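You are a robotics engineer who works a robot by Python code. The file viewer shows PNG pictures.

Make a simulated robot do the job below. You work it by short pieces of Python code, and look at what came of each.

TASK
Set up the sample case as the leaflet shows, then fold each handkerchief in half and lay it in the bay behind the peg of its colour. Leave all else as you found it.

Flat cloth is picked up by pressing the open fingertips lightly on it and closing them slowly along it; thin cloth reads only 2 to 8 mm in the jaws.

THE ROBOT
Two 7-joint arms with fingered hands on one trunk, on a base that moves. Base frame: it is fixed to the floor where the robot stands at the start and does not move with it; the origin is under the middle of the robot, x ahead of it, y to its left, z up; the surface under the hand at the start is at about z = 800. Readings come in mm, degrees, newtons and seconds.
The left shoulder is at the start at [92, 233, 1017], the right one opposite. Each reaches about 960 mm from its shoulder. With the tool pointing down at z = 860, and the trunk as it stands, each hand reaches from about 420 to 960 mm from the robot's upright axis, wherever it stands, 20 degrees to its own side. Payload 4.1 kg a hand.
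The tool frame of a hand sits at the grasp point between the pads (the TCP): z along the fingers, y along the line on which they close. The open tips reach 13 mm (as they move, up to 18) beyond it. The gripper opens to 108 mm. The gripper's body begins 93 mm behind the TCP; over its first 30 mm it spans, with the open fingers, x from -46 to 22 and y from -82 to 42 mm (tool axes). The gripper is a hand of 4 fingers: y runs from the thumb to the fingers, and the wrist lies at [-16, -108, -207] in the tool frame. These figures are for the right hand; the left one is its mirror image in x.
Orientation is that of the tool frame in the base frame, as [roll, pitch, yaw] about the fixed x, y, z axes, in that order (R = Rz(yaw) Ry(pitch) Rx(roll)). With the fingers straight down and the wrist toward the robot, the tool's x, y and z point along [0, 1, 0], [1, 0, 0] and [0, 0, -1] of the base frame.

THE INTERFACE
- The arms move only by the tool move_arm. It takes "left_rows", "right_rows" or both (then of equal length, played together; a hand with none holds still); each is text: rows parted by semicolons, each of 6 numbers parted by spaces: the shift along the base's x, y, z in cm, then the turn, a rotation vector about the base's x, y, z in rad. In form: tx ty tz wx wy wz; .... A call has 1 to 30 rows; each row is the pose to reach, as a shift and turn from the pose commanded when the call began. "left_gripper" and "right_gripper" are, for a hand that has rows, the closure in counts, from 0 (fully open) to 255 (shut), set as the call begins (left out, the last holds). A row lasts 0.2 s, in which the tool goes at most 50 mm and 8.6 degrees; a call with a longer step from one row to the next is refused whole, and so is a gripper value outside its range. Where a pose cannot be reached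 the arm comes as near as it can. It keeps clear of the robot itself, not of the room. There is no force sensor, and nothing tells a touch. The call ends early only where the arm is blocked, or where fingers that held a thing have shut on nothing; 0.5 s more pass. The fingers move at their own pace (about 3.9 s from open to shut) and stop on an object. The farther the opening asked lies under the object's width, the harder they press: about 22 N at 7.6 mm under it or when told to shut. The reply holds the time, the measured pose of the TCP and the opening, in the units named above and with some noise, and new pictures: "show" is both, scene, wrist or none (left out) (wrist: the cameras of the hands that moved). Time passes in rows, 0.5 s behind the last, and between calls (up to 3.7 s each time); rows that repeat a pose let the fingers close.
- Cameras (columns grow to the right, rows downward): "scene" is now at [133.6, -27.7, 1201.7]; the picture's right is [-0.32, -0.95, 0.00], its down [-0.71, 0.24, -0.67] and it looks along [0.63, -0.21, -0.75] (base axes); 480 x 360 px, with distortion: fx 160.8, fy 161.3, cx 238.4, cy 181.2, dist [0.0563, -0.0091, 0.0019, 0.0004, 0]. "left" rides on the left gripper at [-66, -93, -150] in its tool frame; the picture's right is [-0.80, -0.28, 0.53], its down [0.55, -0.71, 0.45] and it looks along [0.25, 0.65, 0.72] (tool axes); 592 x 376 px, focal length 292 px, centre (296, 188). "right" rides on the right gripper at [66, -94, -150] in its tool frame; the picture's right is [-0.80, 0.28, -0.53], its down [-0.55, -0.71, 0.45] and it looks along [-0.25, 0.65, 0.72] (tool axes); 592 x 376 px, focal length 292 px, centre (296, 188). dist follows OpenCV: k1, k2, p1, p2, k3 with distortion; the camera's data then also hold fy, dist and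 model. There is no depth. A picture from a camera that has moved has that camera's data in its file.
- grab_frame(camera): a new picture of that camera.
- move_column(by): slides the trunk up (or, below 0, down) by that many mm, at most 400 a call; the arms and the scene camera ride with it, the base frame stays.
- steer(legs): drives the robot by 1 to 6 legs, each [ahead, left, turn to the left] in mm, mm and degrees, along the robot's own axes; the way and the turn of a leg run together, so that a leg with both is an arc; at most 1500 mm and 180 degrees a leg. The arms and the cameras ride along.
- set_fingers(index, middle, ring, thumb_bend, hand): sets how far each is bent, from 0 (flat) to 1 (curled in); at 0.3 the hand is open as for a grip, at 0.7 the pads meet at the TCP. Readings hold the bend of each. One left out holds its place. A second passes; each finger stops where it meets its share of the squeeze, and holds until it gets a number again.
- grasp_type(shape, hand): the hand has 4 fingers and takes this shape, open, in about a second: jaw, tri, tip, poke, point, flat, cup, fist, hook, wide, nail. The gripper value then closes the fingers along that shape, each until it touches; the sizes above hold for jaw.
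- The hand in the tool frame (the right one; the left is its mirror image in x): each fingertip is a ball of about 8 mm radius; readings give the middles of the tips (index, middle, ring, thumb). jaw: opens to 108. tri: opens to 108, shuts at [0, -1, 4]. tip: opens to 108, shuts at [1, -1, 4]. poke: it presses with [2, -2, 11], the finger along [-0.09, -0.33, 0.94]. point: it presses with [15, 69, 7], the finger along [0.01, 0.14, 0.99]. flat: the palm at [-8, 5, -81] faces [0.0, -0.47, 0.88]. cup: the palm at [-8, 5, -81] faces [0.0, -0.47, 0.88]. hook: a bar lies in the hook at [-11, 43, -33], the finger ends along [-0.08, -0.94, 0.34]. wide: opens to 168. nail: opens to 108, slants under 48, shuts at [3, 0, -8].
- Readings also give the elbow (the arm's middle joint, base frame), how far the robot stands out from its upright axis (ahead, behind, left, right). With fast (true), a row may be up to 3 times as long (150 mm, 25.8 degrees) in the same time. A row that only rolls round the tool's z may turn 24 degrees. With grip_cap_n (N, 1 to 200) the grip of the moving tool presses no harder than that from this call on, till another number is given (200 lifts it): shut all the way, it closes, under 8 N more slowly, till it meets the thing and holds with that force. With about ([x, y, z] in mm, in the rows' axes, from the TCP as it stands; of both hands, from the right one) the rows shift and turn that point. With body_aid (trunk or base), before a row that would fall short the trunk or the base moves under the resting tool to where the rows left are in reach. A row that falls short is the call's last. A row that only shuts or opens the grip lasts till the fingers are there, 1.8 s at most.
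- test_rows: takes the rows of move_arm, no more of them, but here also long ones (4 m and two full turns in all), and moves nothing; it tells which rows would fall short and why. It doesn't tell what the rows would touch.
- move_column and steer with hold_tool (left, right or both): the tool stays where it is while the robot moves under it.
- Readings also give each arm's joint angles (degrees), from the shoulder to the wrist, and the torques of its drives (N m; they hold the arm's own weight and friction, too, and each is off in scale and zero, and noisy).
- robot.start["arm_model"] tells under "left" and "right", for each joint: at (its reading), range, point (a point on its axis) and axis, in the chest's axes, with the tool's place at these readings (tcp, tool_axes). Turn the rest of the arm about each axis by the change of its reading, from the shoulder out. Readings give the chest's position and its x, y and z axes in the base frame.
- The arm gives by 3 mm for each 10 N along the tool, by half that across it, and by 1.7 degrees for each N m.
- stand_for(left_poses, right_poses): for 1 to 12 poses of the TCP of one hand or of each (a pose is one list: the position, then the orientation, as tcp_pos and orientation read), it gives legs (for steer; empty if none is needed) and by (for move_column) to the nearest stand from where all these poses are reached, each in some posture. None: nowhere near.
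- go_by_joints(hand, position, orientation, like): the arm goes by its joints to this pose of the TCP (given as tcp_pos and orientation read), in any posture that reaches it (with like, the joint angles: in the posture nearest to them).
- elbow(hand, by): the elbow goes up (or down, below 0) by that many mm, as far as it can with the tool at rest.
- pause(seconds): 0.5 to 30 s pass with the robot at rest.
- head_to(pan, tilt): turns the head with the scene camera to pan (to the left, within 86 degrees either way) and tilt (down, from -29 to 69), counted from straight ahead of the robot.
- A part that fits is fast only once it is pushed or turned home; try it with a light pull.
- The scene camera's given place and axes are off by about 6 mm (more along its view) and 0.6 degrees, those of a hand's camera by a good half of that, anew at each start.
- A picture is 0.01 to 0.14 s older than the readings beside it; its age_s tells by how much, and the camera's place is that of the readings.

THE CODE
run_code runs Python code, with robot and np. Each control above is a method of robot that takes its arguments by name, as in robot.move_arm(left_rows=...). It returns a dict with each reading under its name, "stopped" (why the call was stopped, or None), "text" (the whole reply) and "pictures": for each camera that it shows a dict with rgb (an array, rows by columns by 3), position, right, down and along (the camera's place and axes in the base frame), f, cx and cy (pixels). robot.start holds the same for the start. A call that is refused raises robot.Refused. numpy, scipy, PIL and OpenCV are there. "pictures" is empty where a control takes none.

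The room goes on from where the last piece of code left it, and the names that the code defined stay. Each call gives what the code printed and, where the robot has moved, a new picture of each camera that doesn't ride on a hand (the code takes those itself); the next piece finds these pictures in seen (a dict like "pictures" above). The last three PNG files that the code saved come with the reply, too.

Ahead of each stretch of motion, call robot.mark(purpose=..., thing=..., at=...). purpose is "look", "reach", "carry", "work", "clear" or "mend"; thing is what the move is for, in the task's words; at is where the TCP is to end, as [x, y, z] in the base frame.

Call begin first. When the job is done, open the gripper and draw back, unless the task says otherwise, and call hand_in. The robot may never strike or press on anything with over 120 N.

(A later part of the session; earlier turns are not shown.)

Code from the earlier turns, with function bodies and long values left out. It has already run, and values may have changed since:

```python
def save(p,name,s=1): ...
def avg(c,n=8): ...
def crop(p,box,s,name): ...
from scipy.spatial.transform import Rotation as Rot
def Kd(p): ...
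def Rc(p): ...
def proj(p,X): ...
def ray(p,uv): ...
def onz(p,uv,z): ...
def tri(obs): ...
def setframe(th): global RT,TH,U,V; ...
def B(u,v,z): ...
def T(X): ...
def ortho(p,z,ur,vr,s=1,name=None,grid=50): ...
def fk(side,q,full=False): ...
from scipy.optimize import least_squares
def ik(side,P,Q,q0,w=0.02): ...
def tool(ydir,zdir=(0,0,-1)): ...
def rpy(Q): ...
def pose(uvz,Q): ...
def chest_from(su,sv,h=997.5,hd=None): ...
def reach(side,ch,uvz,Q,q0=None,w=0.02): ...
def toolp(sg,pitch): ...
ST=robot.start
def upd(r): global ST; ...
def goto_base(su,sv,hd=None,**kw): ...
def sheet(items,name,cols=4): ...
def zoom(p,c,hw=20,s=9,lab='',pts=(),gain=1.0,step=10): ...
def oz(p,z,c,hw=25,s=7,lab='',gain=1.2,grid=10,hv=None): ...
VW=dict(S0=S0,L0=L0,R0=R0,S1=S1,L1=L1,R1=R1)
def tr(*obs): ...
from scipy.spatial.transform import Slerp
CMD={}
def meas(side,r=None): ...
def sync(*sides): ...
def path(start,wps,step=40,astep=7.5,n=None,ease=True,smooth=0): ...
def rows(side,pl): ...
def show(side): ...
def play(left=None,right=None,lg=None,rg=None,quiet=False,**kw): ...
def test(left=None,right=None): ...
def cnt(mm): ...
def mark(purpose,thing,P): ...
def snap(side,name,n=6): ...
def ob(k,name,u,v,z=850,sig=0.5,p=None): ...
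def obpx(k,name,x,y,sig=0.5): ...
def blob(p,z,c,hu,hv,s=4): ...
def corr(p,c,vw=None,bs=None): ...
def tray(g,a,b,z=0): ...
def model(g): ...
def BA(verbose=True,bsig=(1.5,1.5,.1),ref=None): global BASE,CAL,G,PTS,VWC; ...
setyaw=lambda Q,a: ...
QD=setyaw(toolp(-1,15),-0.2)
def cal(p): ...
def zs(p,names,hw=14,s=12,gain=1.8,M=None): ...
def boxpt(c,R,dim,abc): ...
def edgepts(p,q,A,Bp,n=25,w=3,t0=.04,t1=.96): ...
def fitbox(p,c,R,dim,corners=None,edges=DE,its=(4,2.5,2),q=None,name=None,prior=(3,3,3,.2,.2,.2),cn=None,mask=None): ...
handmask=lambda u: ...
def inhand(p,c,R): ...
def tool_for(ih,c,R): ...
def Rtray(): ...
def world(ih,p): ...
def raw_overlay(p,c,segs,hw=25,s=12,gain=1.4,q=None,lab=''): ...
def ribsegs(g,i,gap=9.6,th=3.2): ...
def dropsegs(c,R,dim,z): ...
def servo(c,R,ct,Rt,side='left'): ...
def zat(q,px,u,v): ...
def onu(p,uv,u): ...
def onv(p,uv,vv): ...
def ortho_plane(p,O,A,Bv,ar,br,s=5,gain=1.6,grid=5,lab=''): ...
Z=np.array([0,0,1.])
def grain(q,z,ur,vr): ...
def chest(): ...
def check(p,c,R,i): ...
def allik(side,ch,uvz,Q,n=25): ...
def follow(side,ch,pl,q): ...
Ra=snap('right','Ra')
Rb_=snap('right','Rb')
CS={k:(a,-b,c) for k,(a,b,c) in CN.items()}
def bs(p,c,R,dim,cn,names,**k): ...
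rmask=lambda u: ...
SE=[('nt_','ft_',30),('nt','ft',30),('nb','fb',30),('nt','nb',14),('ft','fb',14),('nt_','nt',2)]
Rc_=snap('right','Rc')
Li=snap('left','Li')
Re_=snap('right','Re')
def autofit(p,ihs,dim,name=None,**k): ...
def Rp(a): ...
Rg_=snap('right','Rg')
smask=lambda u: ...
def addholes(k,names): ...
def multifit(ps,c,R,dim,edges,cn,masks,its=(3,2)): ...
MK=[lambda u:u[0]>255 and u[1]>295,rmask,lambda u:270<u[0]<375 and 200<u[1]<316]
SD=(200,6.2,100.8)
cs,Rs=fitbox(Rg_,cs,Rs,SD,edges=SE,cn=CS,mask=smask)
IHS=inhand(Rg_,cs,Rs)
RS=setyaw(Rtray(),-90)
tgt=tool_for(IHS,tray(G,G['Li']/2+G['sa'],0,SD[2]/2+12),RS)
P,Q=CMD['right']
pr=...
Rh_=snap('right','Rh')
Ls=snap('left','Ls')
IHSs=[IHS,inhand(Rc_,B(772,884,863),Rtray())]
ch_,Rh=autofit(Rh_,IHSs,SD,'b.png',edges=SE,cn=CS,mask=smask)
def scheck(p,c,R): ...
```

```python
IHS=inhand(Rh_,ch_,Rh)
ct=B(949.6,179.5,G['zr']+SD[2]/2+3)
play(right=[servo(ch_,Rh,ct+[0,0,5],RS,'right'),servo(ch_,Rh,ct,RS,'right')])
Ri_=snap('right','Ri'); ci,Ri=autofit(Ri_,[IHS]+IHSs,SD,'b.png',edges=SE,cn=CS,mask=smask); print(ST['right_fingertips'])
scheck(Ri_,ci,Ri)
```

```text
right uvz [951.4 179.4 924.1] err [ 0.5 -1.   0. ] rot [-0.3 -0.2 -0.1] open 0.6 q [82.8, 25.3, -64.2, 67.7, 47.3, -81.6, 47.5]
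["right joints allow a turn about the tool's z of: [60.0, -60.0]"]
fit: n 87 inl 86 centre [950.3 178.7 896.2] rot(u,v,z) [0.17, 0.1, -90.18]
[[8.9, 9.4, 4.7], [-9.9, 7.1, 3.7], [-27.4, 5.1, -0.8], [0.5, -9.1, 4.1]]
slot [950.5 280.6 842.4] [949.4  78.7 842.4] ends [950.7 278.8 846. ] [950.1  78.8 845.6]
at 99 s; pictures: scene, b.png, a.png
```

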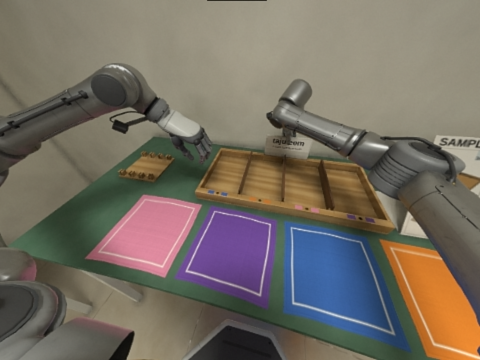

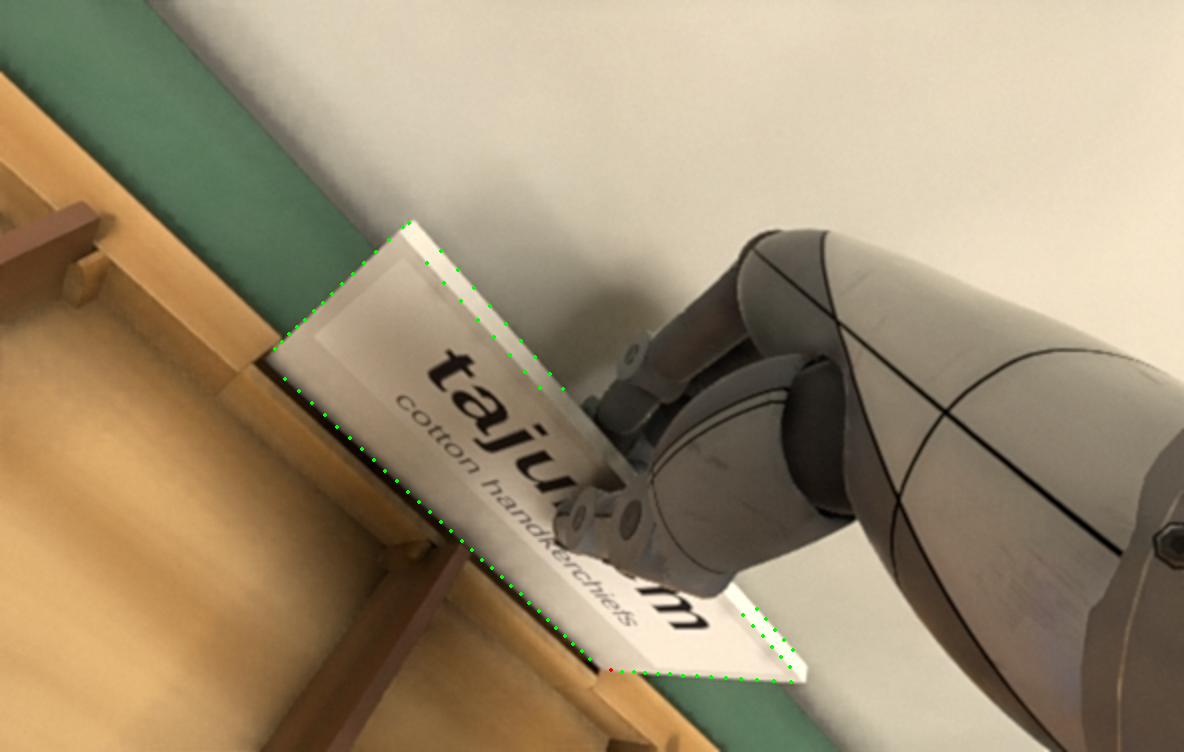

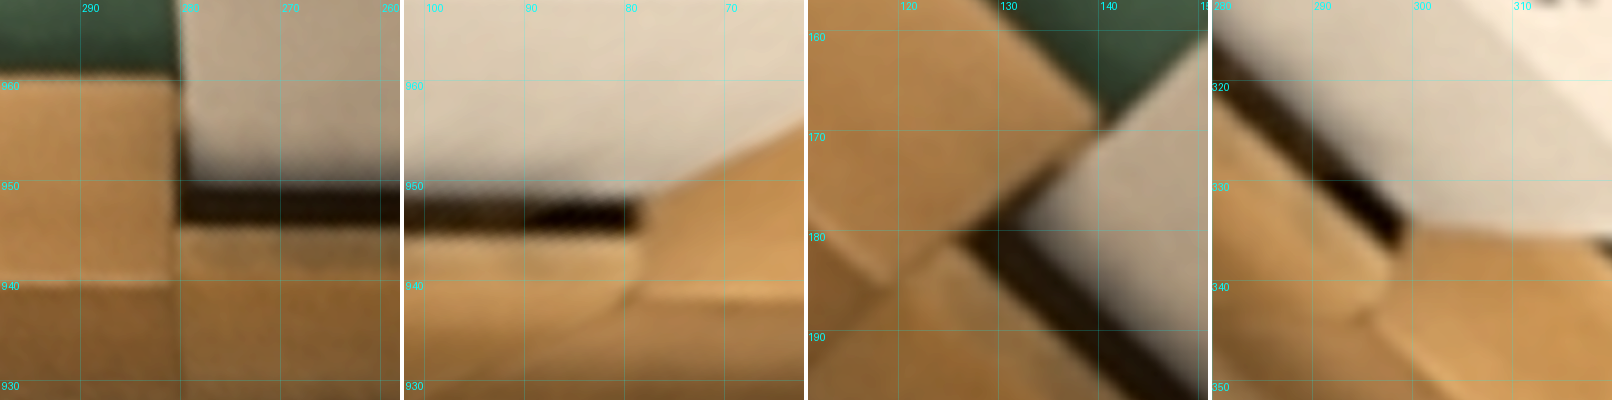

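```python
IHS=inhand(Ri_,ci,Ri)
P,Q=CMD['right']; P=P+B(-0.7,0.8,0)
mark('work','sign of the sample case',P+[0,0,-30])
play(right=[(P+[0,0,-z],Q) for z in(0.5,3,7,13)])
Rj_=snap('right','Rj'); print('expected',T(world(IHS,Rj_)[0]),ST['right_joint torques'])
cj,Rj=autofit(Rj_,[IHS]+IHSs,SD,'b.png',edges=SE,cn=CS,mask=smask); scheck(Rj_,cj,Rj)
```

```text
right uvz [949.8 180.6 911.1] err [-0.4 -0.6  0. ] rot [-0.3 -0.2 -0.1] open 0.6 q [81.7, 25.1, -64.5, 68.2, 46.3, -81.1, 48.3]
["right joints allow a turn about the tool's z of: [60.0, -60.0]"]
expected [948.6 179.9 883.2] [29.64, 8.97, 8.37, 0.07, -1.46, 0.24, 0.03]
fit: n 79 inl 68 centre [949.4 180.3 884.4] rot(u,v,z) [2.41, 0.22, -90.03]
slot [950.5 280.6 842.4] [949.4  78.7 842.4] ends [951.6 280.5 834.5] [951.5  80.5 833.7]
at 100 s; pictures: scene, b.png, a.png
```

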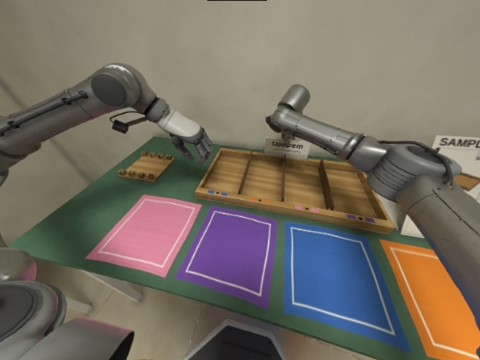

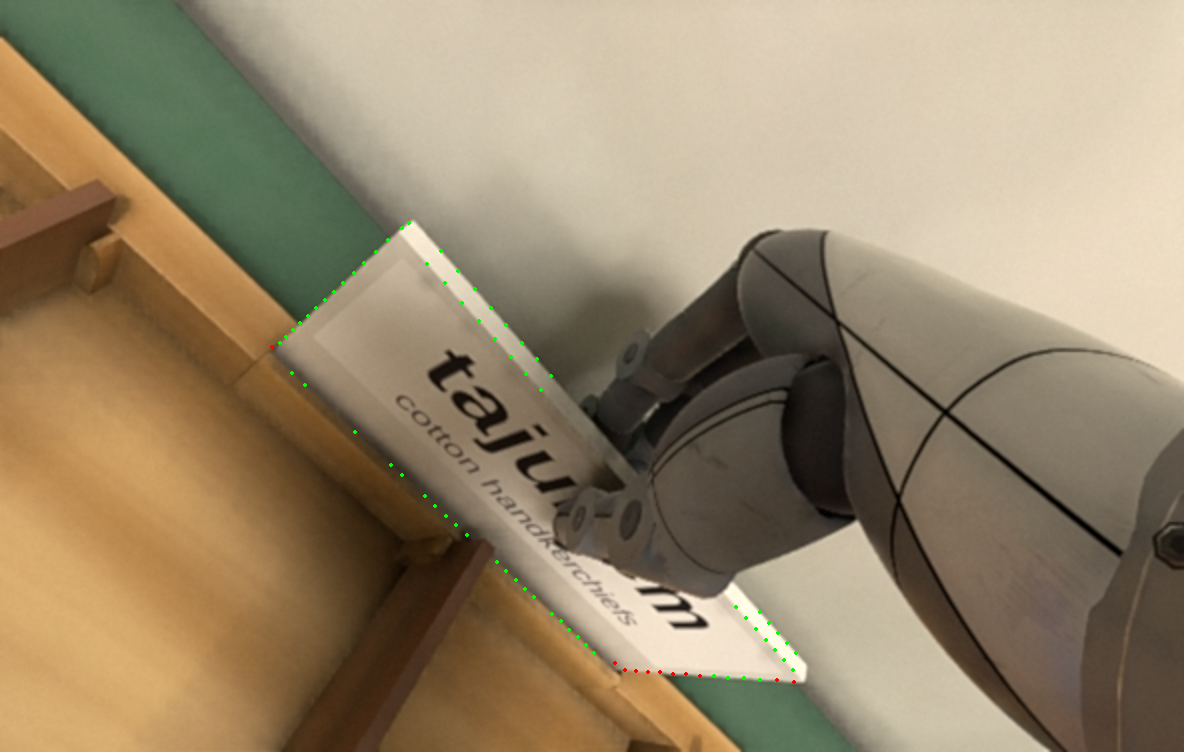

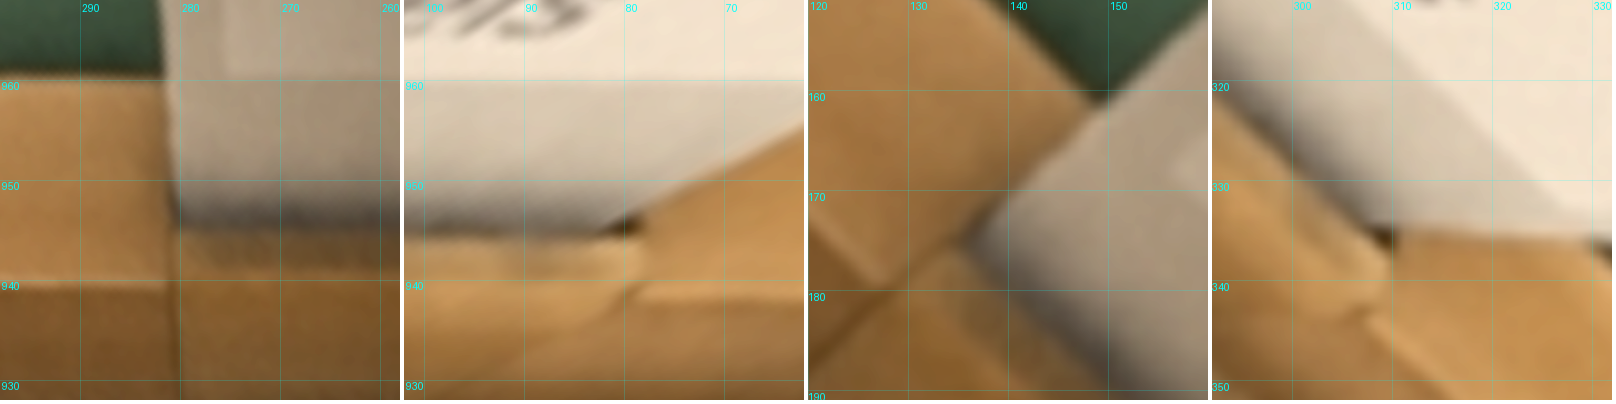

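```python
play(right=[(P+[0,0,-z],Q) for z in(18,23,27)])
print(ST['right_joint torques'])
if meas('right')[0][2]-CMD['right'][0][2]<1.5:
    play(right=[(P+[0,0,-z],Q) for z in(32,37)]); print(ST['right_joint torques'])
Rk_=snap('right','Rk'); save(Rk_,'b.png',2)
def signface(p): return ortho_plane(cal(p),B(946.5,0,0),-V,Z,(-300,-60),(825,935),5,gain=1.3)
sheet([signface(Rj_),signface(Rk_)],'a.png',1)
```

```text
right uvz [950.4 181.2 896.6] err [ 0.2  0.1 -0.5] rot [-0.3 -0.2 -0.1] open 0.6 q [80.6, 24.6, -64.9, 67.8, 45.4, -80.2, 48.6]
["right joints allow a turn about the tool's z of: [60.0, -60.0]"]
[29.5, 8.97, 8.28, 0.27, -1.5, 0.19, 0.13]
right uvz [950.3 180.6 892. ] err [ 0.1 -0.5  4.9] rot [-0.3 -0.4 -0.2] open 1.2 q [80.1, 24.5, -65.0, 67.6, 44.8, -79.7, 48.8]
["right joints allow a turn about the tool's z of: [50.0, -60.0]"]
[23.41, 6.14, 5.55, -0.54, -0.04, 0.07, 0.07]
at 102 s; pictures: scene, b.png, a.png
```

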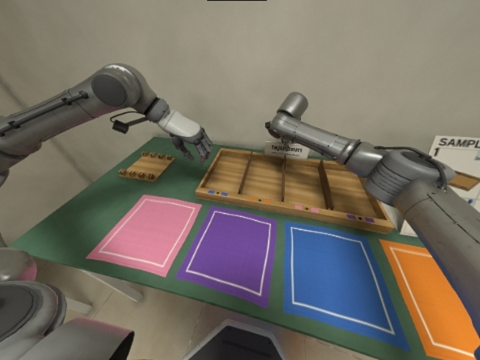

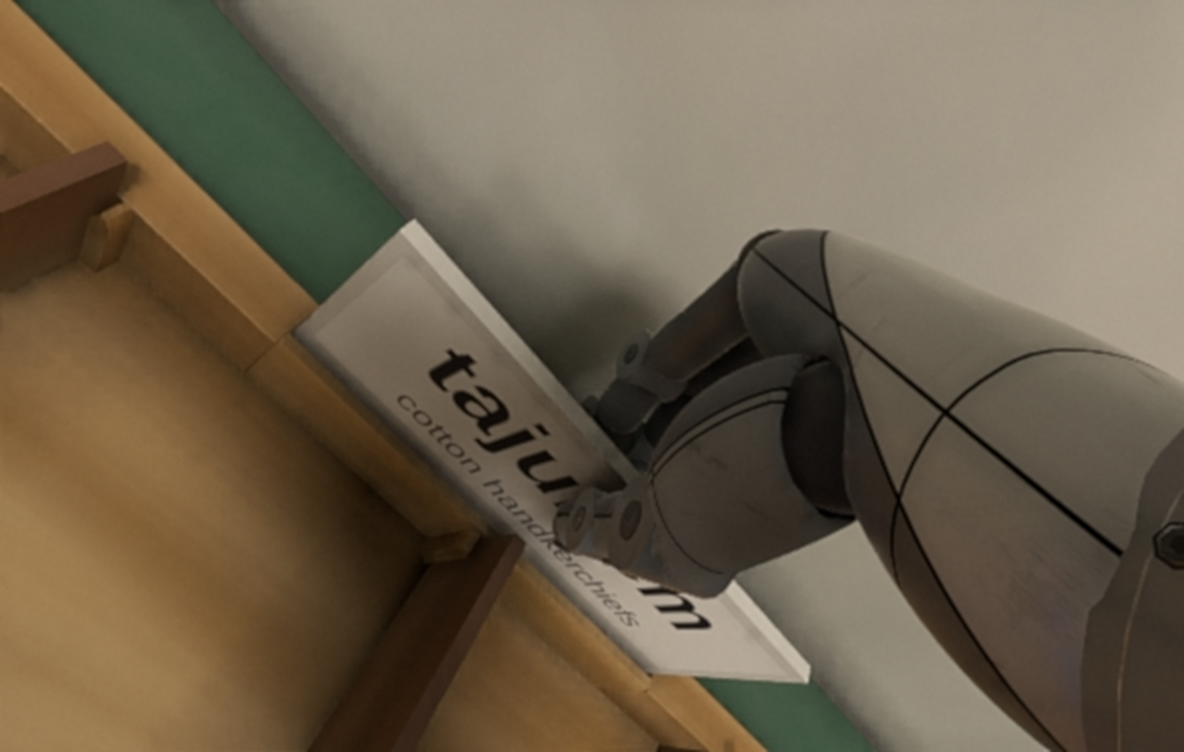

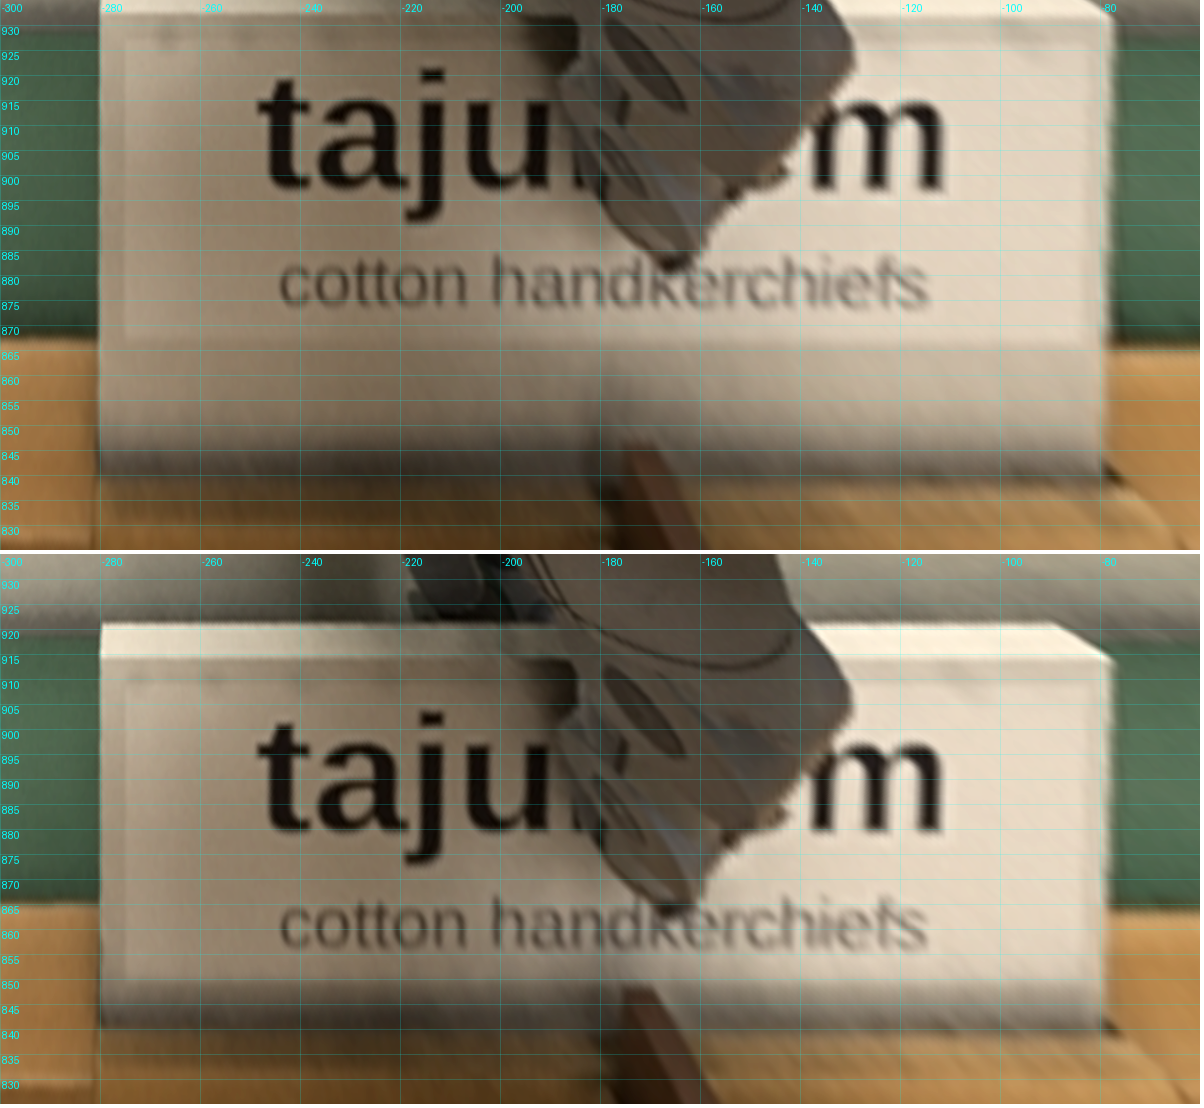

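```python
play(right=[(P+[0,0,-z],Q) for z in(38,39.5,41)],rg=255,grip_cap_n=22); print(ST['right_joint torques'])
Rl_=snap('right','Rl')
play(right=[(P+[0,0,-z],Q) for z in(35,31,29)],rg=255,grip_cap_n=12); print(ST['right_joint torques'])
Rm_=snap('right','Rm')
sheet([signface(Rl_),signface(Rm_)],'a.png',1)
```

```text
right uvz [950.  180.4 891.3] err [-0.2 -0.7  8.2] rot [-0.3 -0.6 -0.2] open 0.9 q [80.0, 24.4, -65.0, 67.6, 44.6, -79.6, 48.9]
["right joints allow a turn about the tool's z of: [50.0, -60.0]"]
[19.29, 3.82, 3.93, -0.83, 1.0, -0.02, 0.04]
right uvz [950.4 181.2 895.1] err [0.2 0.1 0. ] rot [-0.3 -0.2 -0.1] open 1.2 q [80.7, 24.8, -65.6, 67.9, 45.8, -79.7, 49.1]
["right joints allow a turn about the tool's z of: [60.0, -60.0]"]
[28.77, 8.76, 8.2, 0.11, -1.55, 0.22, 0.1]
at 105 s; pictures: scene, a.png
```

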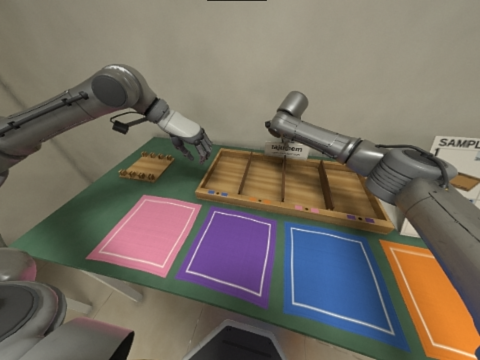

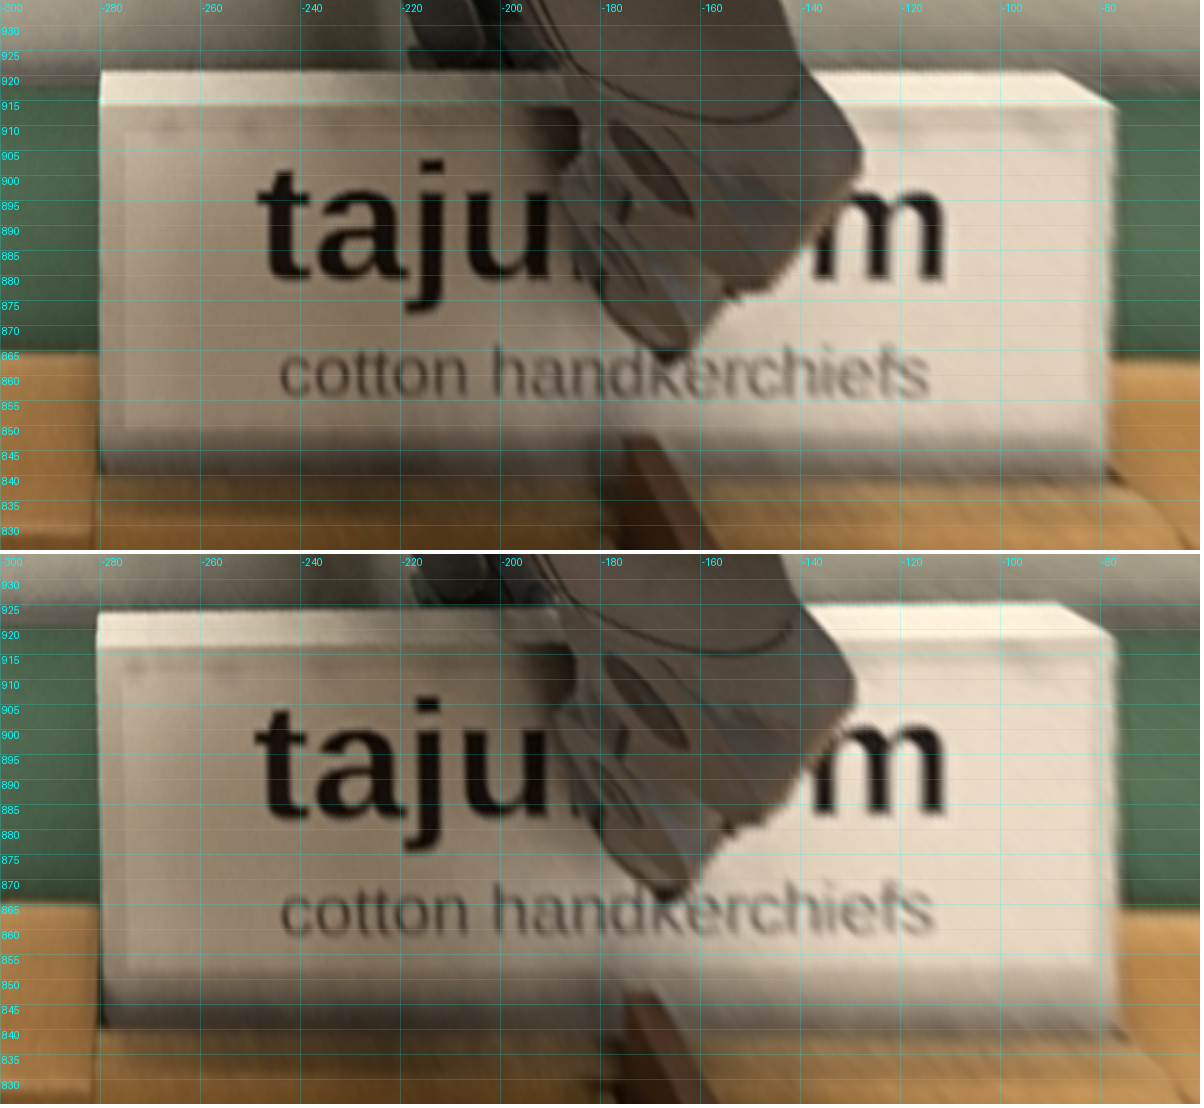

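```python
play(right=[(P+[0,0,-z],Q) for z in(32,35)])
mark('clear','sign of the sample case',P+[0,0,30])
play(right=[(P+[0,0,-33],Q)]*2,rg=cnt(36))
ch=chest(); qr=np.array(ST['right_joint angles'])
for yw in(0,-20,-40):
    Qx=setyaw(toolp(1,0),yw); print(yw)
    for p in[(550,-430,930),(550,-430,845),(400,-440,930),(400,-440,845),(648,-61,860),(648,422,860),(648,422,930)]:
        q,e=reach('right',ch,p,Qx,np.array([50,80,-30,100,100,-80,30.])); print('  ',p,q.round(0),round(e,1))
```

```text
right uvz [950.2 180.3 891.8] err [-0.  -0.9  2.7] rot [-0.4 -0.3 -0.2] open 0.9 q [80.3, 24.7, -65.7, 67.8, 45.3, -79.4, 49.2]
["right joints allow a turn about the tool's z of: [50.0, -60.0]"]
right uvz [950.4 180.1 891.1] err [ 0.1 -1.   0. ] rot [-0.3 -0.2 -0.1] open 5.9 q [80.3, 24.8, -65.7, 67.9, 45.4, -79.4, 49.1]
["right joints allow a turn about the tool's z of: [60.0, -60.0]"]
0
   (550, -430, 930) [  13.   86.   10.   74.  120. -114.  -87.] 0.0
   (550, -430, 845) [   9.   79.   10.   75.  113. -110.  -91.] 0.0
   (400, -440, 930) [  60.  123.  -81.   89.  150.  -92. -116.] 0.0
   (400, -440, 845) [  43.  118.  -79.   89.  154.  -80. -125.] 0.0
   (648, -61, 860) [ 35.  70. -21. 117. 108. -80. -42.] 0.0
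   (648, 422, 860) [ 72.  19. -59. 103.  74. -68.   3.] 0.0
   (648, 422, 930) [ 78.  20. -55. 103.  80. -72.   5.] 0.0
-20
   (550, -430, 930) [   7.   75.   31.   82.  108. -114.  -65.] 0.0
   (550, -430, 845) [   0.   74.   25.   82.  107. -103.  -73.] 0.0
   (400, -440, 930) [  71.  128.  -91.   92.  150.  -83. -100.] 0.0
   (400, -440, 845) [  56.  122.  -92.   91.  158.  -71. -112.] 0.0
   (648, -61, 860) [ 32.  77. -24. 125.  99. -65. -21.] 0.0
   (648, 422, 860) [ 70.  18. -62. 108.  57. -72.  29.] 0.0
   (648, 422, 930) [ 77.  20. -58. 109.  65. -75.  31.] 0.0
-40
   (550, -430, 930) [   1.   71.   40.   91.  100. -107.  -47.] 0.0
   (550, -430, 845) [ 31. 111. -57.  86. 155. -58. -84.] 0.0
   (400, -440, 930) [ 83. 135. -98.  99. 145. -72. -80.] 0.0
   (400, -440, 845) [  78.  129. -108.   98.  150.  -61.  -92.] 0.0
   (648, -61, 860) [ 29.  82. -28. 132.  82. -57.   7.] 0.0
   (648, 422, 860) [ 70.  16. -64. 111.  45. -81.  52.] 0.0
   (648, 422, 930) [ 78.  18. -60. 112.  53. -84.  54.] 0.0
at 106 s; pictures: scene
```

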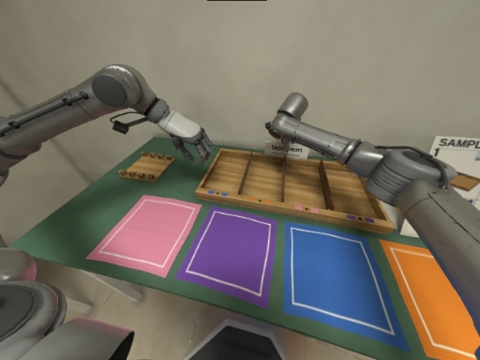

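```python
ch2=chest_from(55,130,1077)
QP=setyaw(toolp(1,0),-15)
for p in[(550,-430,930),(550,-430,845),(400,-440,930),(400,-440,845),(648,-61,860),(648,422,860),(648,422,930)]:
    q,e=reach('right',ch2,p,QP,np.array([50,80,-30,100,100,-80,30.])); print('  ',p,q.round(0),round(e,1))
P,Q=CMD['right']
pr=[(P+[0,0,2],Q),(P+[0,0,12],Q)]+path((P+[0,0,12],Q),[(P+[0,0,65],Q),(B(700,0,985),setyaw(QP,-45)),(B(590,-200,980),setyaw(QP,-25)),(B(570,-300,965),setyaw(QP,-15))],step=44,smooth=.8)
pl=[CMD['left']]*3+path(CMD['left'],[(B(640,740,1000),QD)],step=30)
n=max(len(pl),len(pr)); pl+=[pl[-1]]*(n-len(pl)); print(n); test(left=pl,right=pr)
q=np.array(ST['right_joint angles']); c,Rz=chest()
for P_,Q_ in pr[::3]+[pr[-1]]:
    q,e=ik('right',Rz.T@(P_-c),Rz.T@Q_,q,.05); pts=fk('right',q,True)[2]; print(T(P_),'elbow',T(c+Rz@pts[3]),'wrist',T(c+Rz@pts[5]),q.round(0))
```

```text
(550, -430, 930) [  17.   78.   10.   92.  114. -101.  -58.] 0.0
   (550, -430, 845) [ 12.  77.   4.  92. 112. -91. -65.] 0.0
   (400, -440, 930) [ 61. 124. -75. 108. 150. -72. -89.] 0.0
   (400, -440, 845) [ 48. 119. -74. 108. 152. -61. -98.] 0.0
   (648, -61, 860) [ 49.  59. -38. 116.  91. -71. -17.] 0.0
   (648, 422, 860) [ 81.   3. -63.  76.  68. -62.  11.] 0.0
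   (648, 422, 930) [ 87.   5. -59.  77.  73. -66.  12.] 0.0
20
every row is in reach
left fingertips at the last pose, as now bent (base frame): [[850.0, 447.0, 994.0], [866.0, 441.0, 999.0], [881.0, 435.0, 1007.0], [871.0, 478.0, 997.0]]
right fingertips at the last pose, as now bent (base frame): [[439.0, -461.0, 961.0], [449.0, -477.0, 961.0], [461.0, -491.0, 965.0], [406.0, -502.0, 962.0]]
[950.2 181.2 893.1] elbow [ 598.3  -32.8 1050.5] wrist [ 843.6  200.5 1100.6] [ 80.  25. -65.  68.  46. -79.  49.]
[936.9 171.5 952.7] elbow [ 598.6  -51.4 1079.9] wrist [ 830.4  187.4 1160.6] [ 83.  29. -62.  73.  49. -84.  48.]
[839.9 101.3 968.8] elbow [ 554.2 -185.9 1067. ] wrist [ 738.3   81.  1178.7] [ 74.  48. -54. 105.  57. -86.  48.]
[738.9  28.2 980.5] elbow [ 466.6 -294.6 1072.3] wrist [ 647.8  -27.  1188.9] [ 63.  67. -42. 125.  70. -80.  44.]
[663.  -67.4 983.3] elbow [ 332.1 -368.  1126.1] wrist [ 586.  -145.  1190.3] [ 48.  90. -30. 132.  90. -63.  23.]
[ 602.9 -177.1  980.5] elbow [ 214.7 -360.4 1229.6] wrist [ 542.2 -267.9 1187.4] [ 48. 114. -42. 126. 125. -48. -22.]
[ 572.8 -285.8  967.1] elbow [ 196.4 -356.1 1238.7] wrist [ 530.3 -386.5 1174.1] [ 49. 118. -52. 109. 144. -60. -60.]
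[ 570. -300.  965.] elbow [ 197.9 -356.9 1237.1] wrist [ 530.  -401.8 1172. ] [ 49. 118. -53. 106. 146. -63. -63.]
at 107 s; pictures: scene
```

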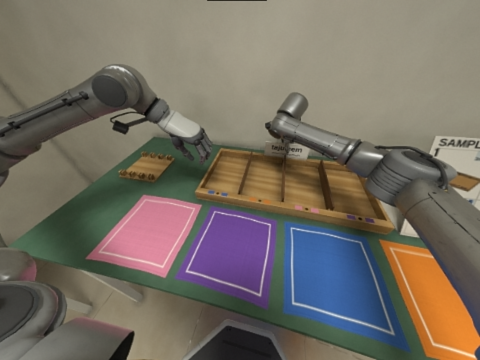

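```python
mark('reach','orange peg',B(550,-430,845))
play(left=pl,right=pr)
Rn_=snap('right','Rn')
goto_base(55,130); sync()
upd(robot.head_to(pan=-22,tilt=45))
Ro_=snap('right','Ro'); S3=snap('scene','S3',10); Lt=snap('left','Lt')
save(Ro_,'a.png',2); save(S3,'b.png',3); save(Rn_,'c.png',2); print(T(CMD['right'][0]),T(CMD['left'][0]))
```

```text
left uvz [ 640.4  739.3 1000.3] err [ 0.4 -0.7  0.3] rot [-0.  -0.1  0.2] open 18.9 q [33.7, 95.1, -14.3, 95.5, 131.7, -84.0, -78.1]
right uvz [ 569.6 -300.4  964.6] err [-0.4 -0.4 -0.4] rot [-0.2 -0.1 -0.2] open 35.6 q [30.9, 119.3, -37.6, 105.2, 149.7, -60.3, -66.2]
["left joints allow a turn about the tool's z of: [120.0, -90.0]", "right joints allow a turn about the tool's z of: [50.0, -140.0]"]
base [ 58.8 127.1] -21.0
[ 501.3 -406.3  964.6] [586.5 632.6 999.5]
at 115 s; pictures: scene, a.png, b.png, c.png
```

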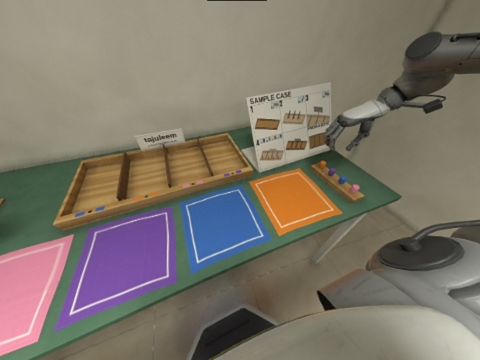

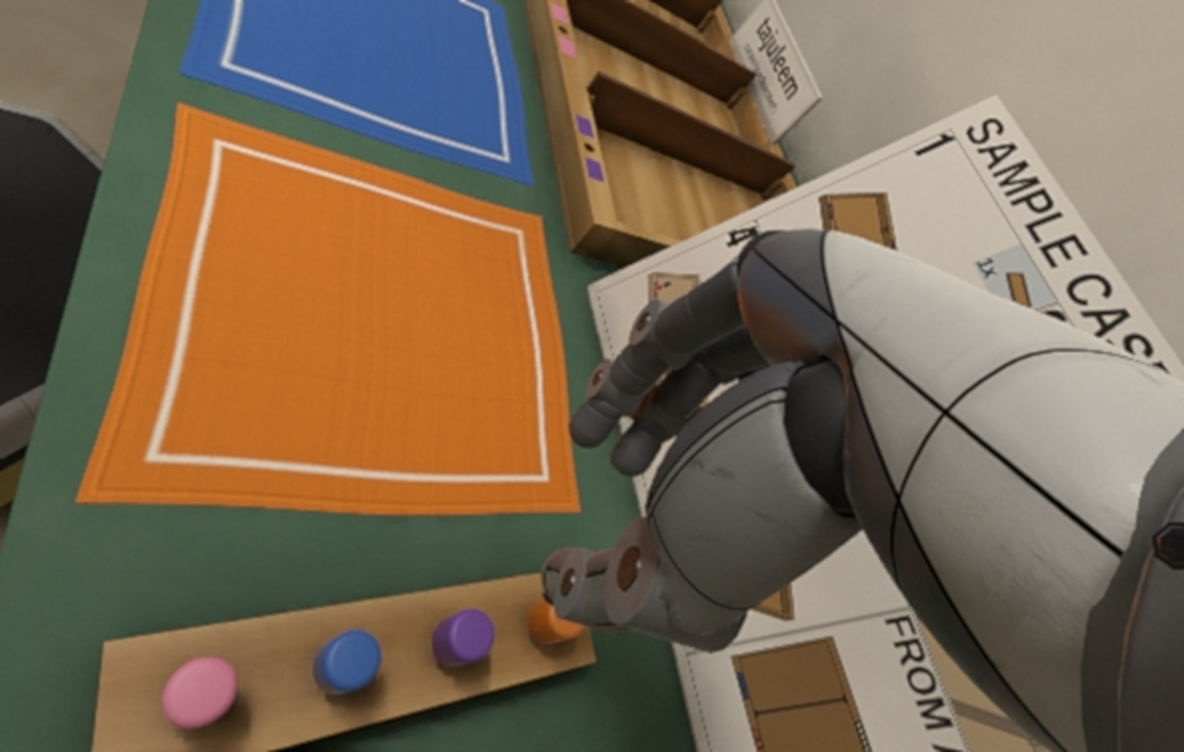

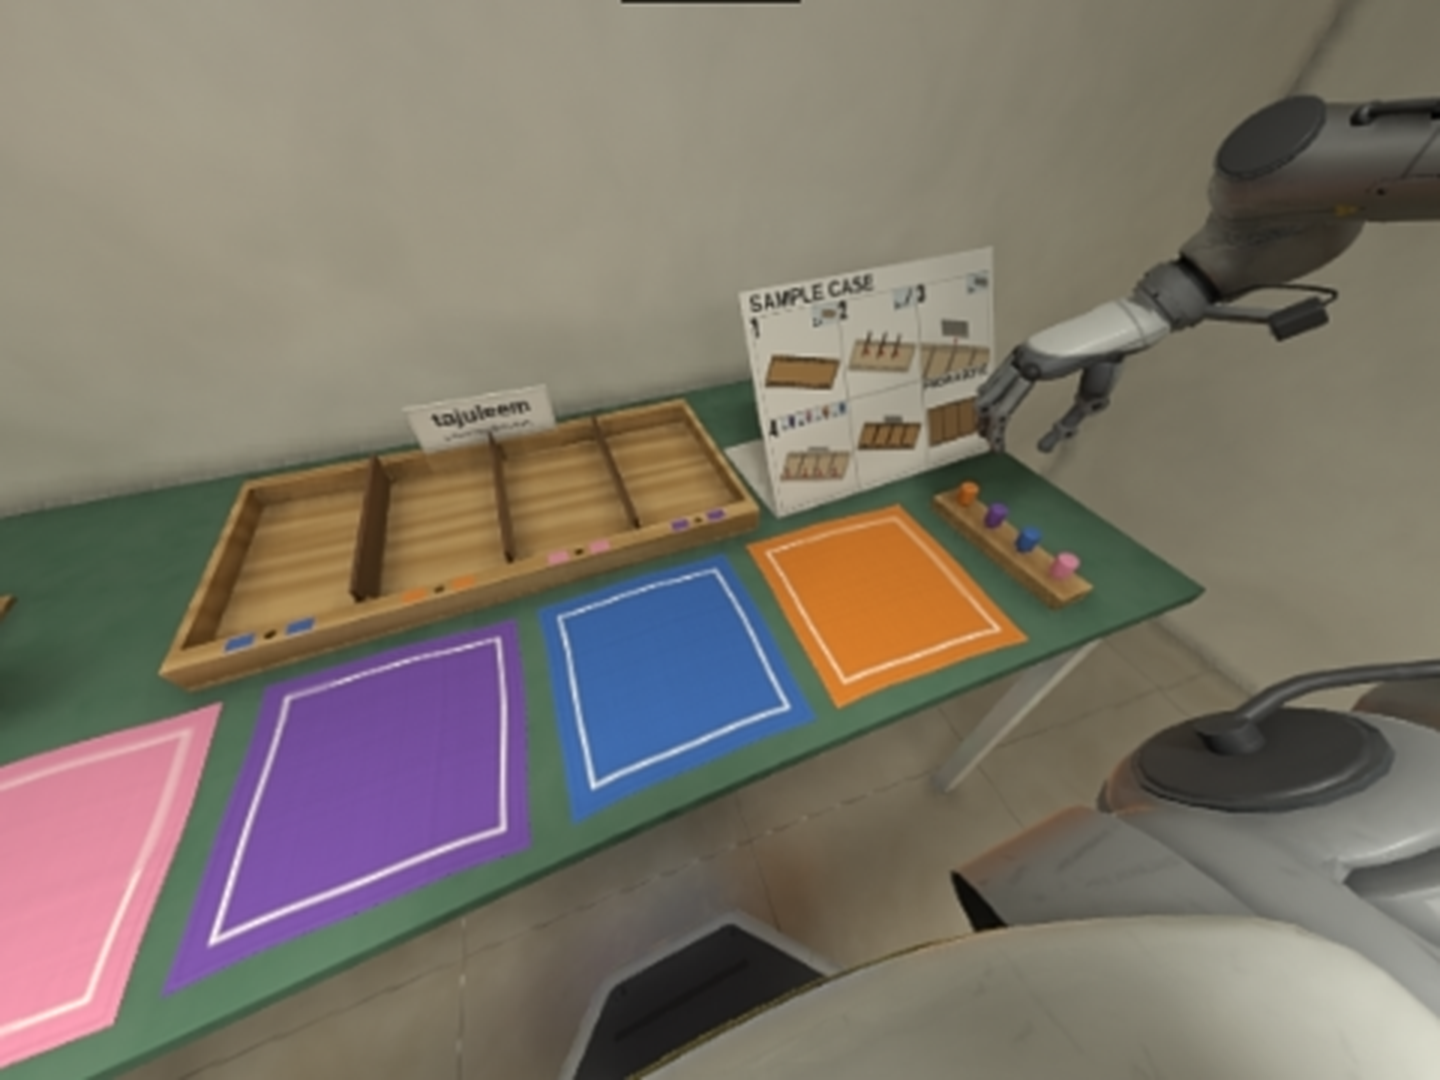

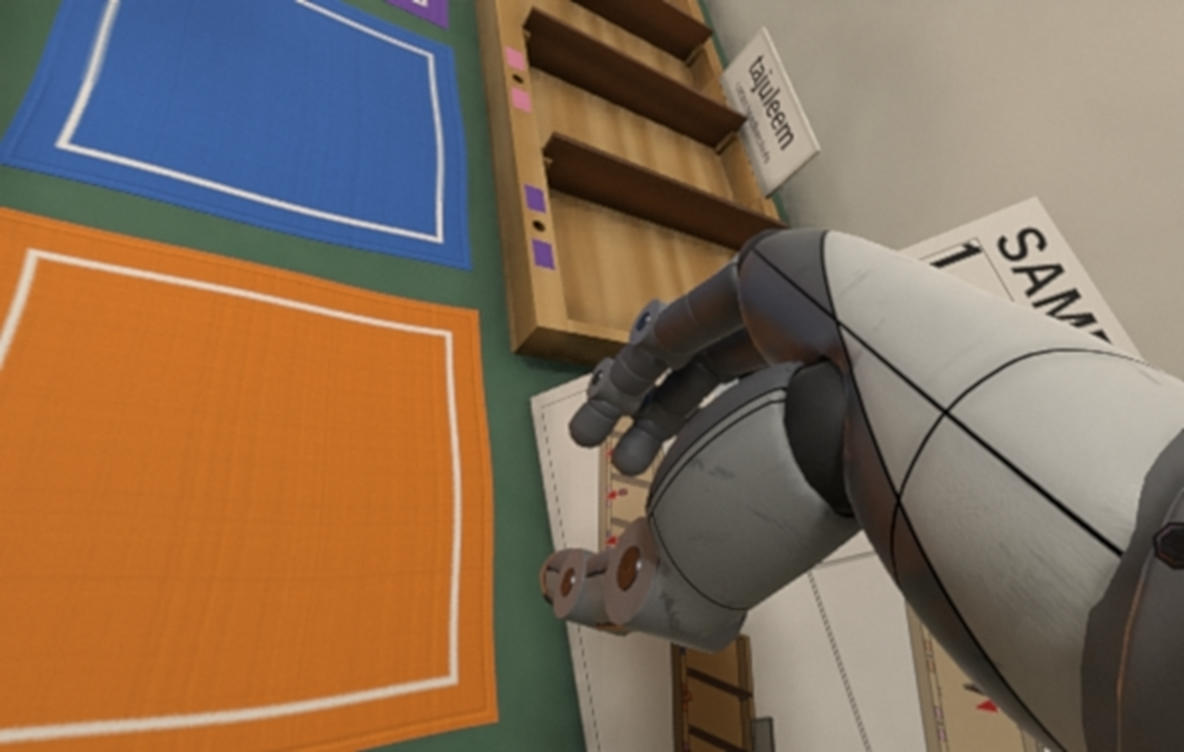

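```python
addholes('Ro',['hv']); addholes('Rn',['hv','hp']); addholes('S3',['hb','ho','hp','hv']); addholes('Lt',['hb','ho'])
qo=cal(Ro_); q3=cal(S3)
sheet([zoom(S3,(338,176),24,14,gain=1.3,step=5),zoom(Ro_,(135,335),56,6,gain=1.3),zoom(Ro_,(250,315),56,6,gain=1.3)],'a.png',3)
for n,a,b in[('pink',(99.5,346.5),(356.5,186.3)),('blue',(175,330.7),(344,177.8)),('purple',(234.5,318.5),(333,170))]: print(n,tr((qo,a),(q3,b)))
sheet([oz(qo,z,(490,-440),125,4,hv=45,lab=str(z),gain=1.3) for z in(825,845)]+[oz(q3,z,(490,-440),125,4,hv=45,lab=str(z),gain=1.3) for z in(825,845)],'b.png',4)
```

```text
Ro hv [-1.2  0. ]
Rn hv [-1.1  0.1]
Rn hp [-0.9 -0.3]
S3 hb [-0.9  0.1]
S3 ho [-0.6  0.3]
S3 hp [-0.4  0.3]
S3 hv [-1.1  0.8]
Lt hb [ 0.4 -0.8]
Lt ho [ 0.1 -1. ]
pink (array([ 400.9, -441.4,  854.8]), np.float64(0.5))
blue (array([ 450.7, -438.6,  852.7]), np.float64(0.2))
purple (array([ 501.1, -436. ,  851.5]), np.float64(0.3))
at 115 s; pictures: b.png
```

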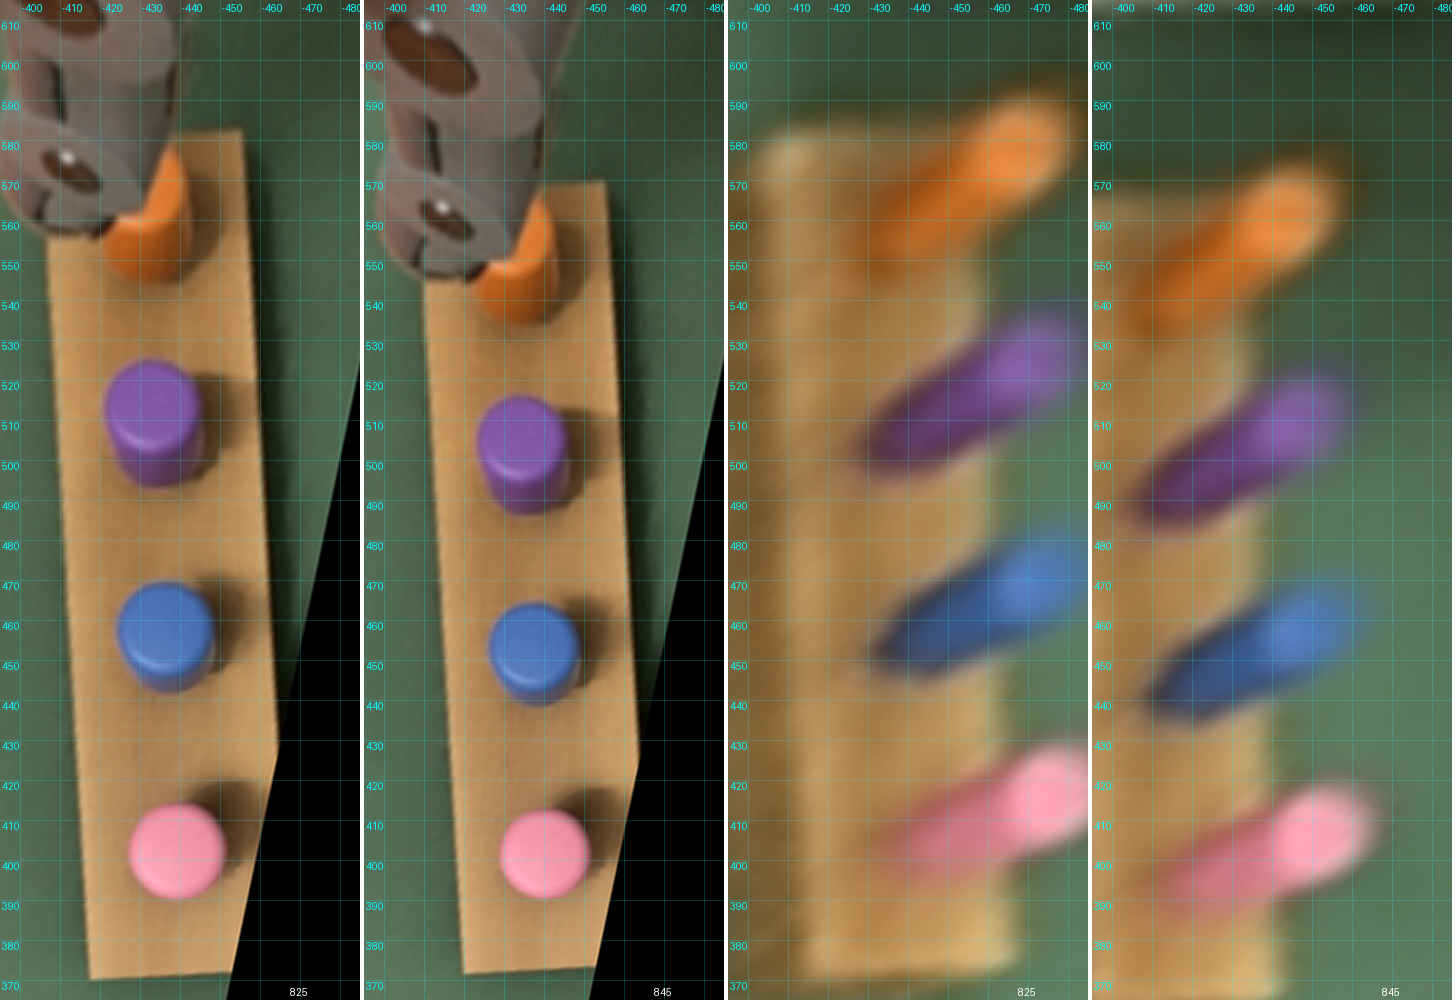

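```python
BA(False)
PEG=dict(orange=(551,-433),purple=(501,-435.5),blue=(451,-438),pink=(401,-440.5))
HOLE=dict(orange='ho',purple='hv',blue='hb',pink='hp')
pr=path(CMD['right'],[(B(549,-431,915),QP),(B(551,-433,882),QP)],step=25,smooth=.6)
play(right=pr)
Rp_=snap('right','Rp'); save(Rp_,'a.png',2)
qp=cal(Rp_)
sheet([oz(q,z,(525,-435),60,5,hv=35,lab=str(z),gain=1.3) for z in(823,853) for q in(qo,qp)],'b.png',4)
```

```text
right uvz [ 551.  -433.5  882.1] err [-0.  -0.5  0.1] rot [ 0.1 -0.  -0.1] open 35.6 q [32.2, 98.4, -34.6, 90.1, 135.7, -75.4, -76.3]
["right joints allow a turn about the tool's z of: [60.0, -120.0]"]
at 117 s; pictures: scene, a.png, b.png
```

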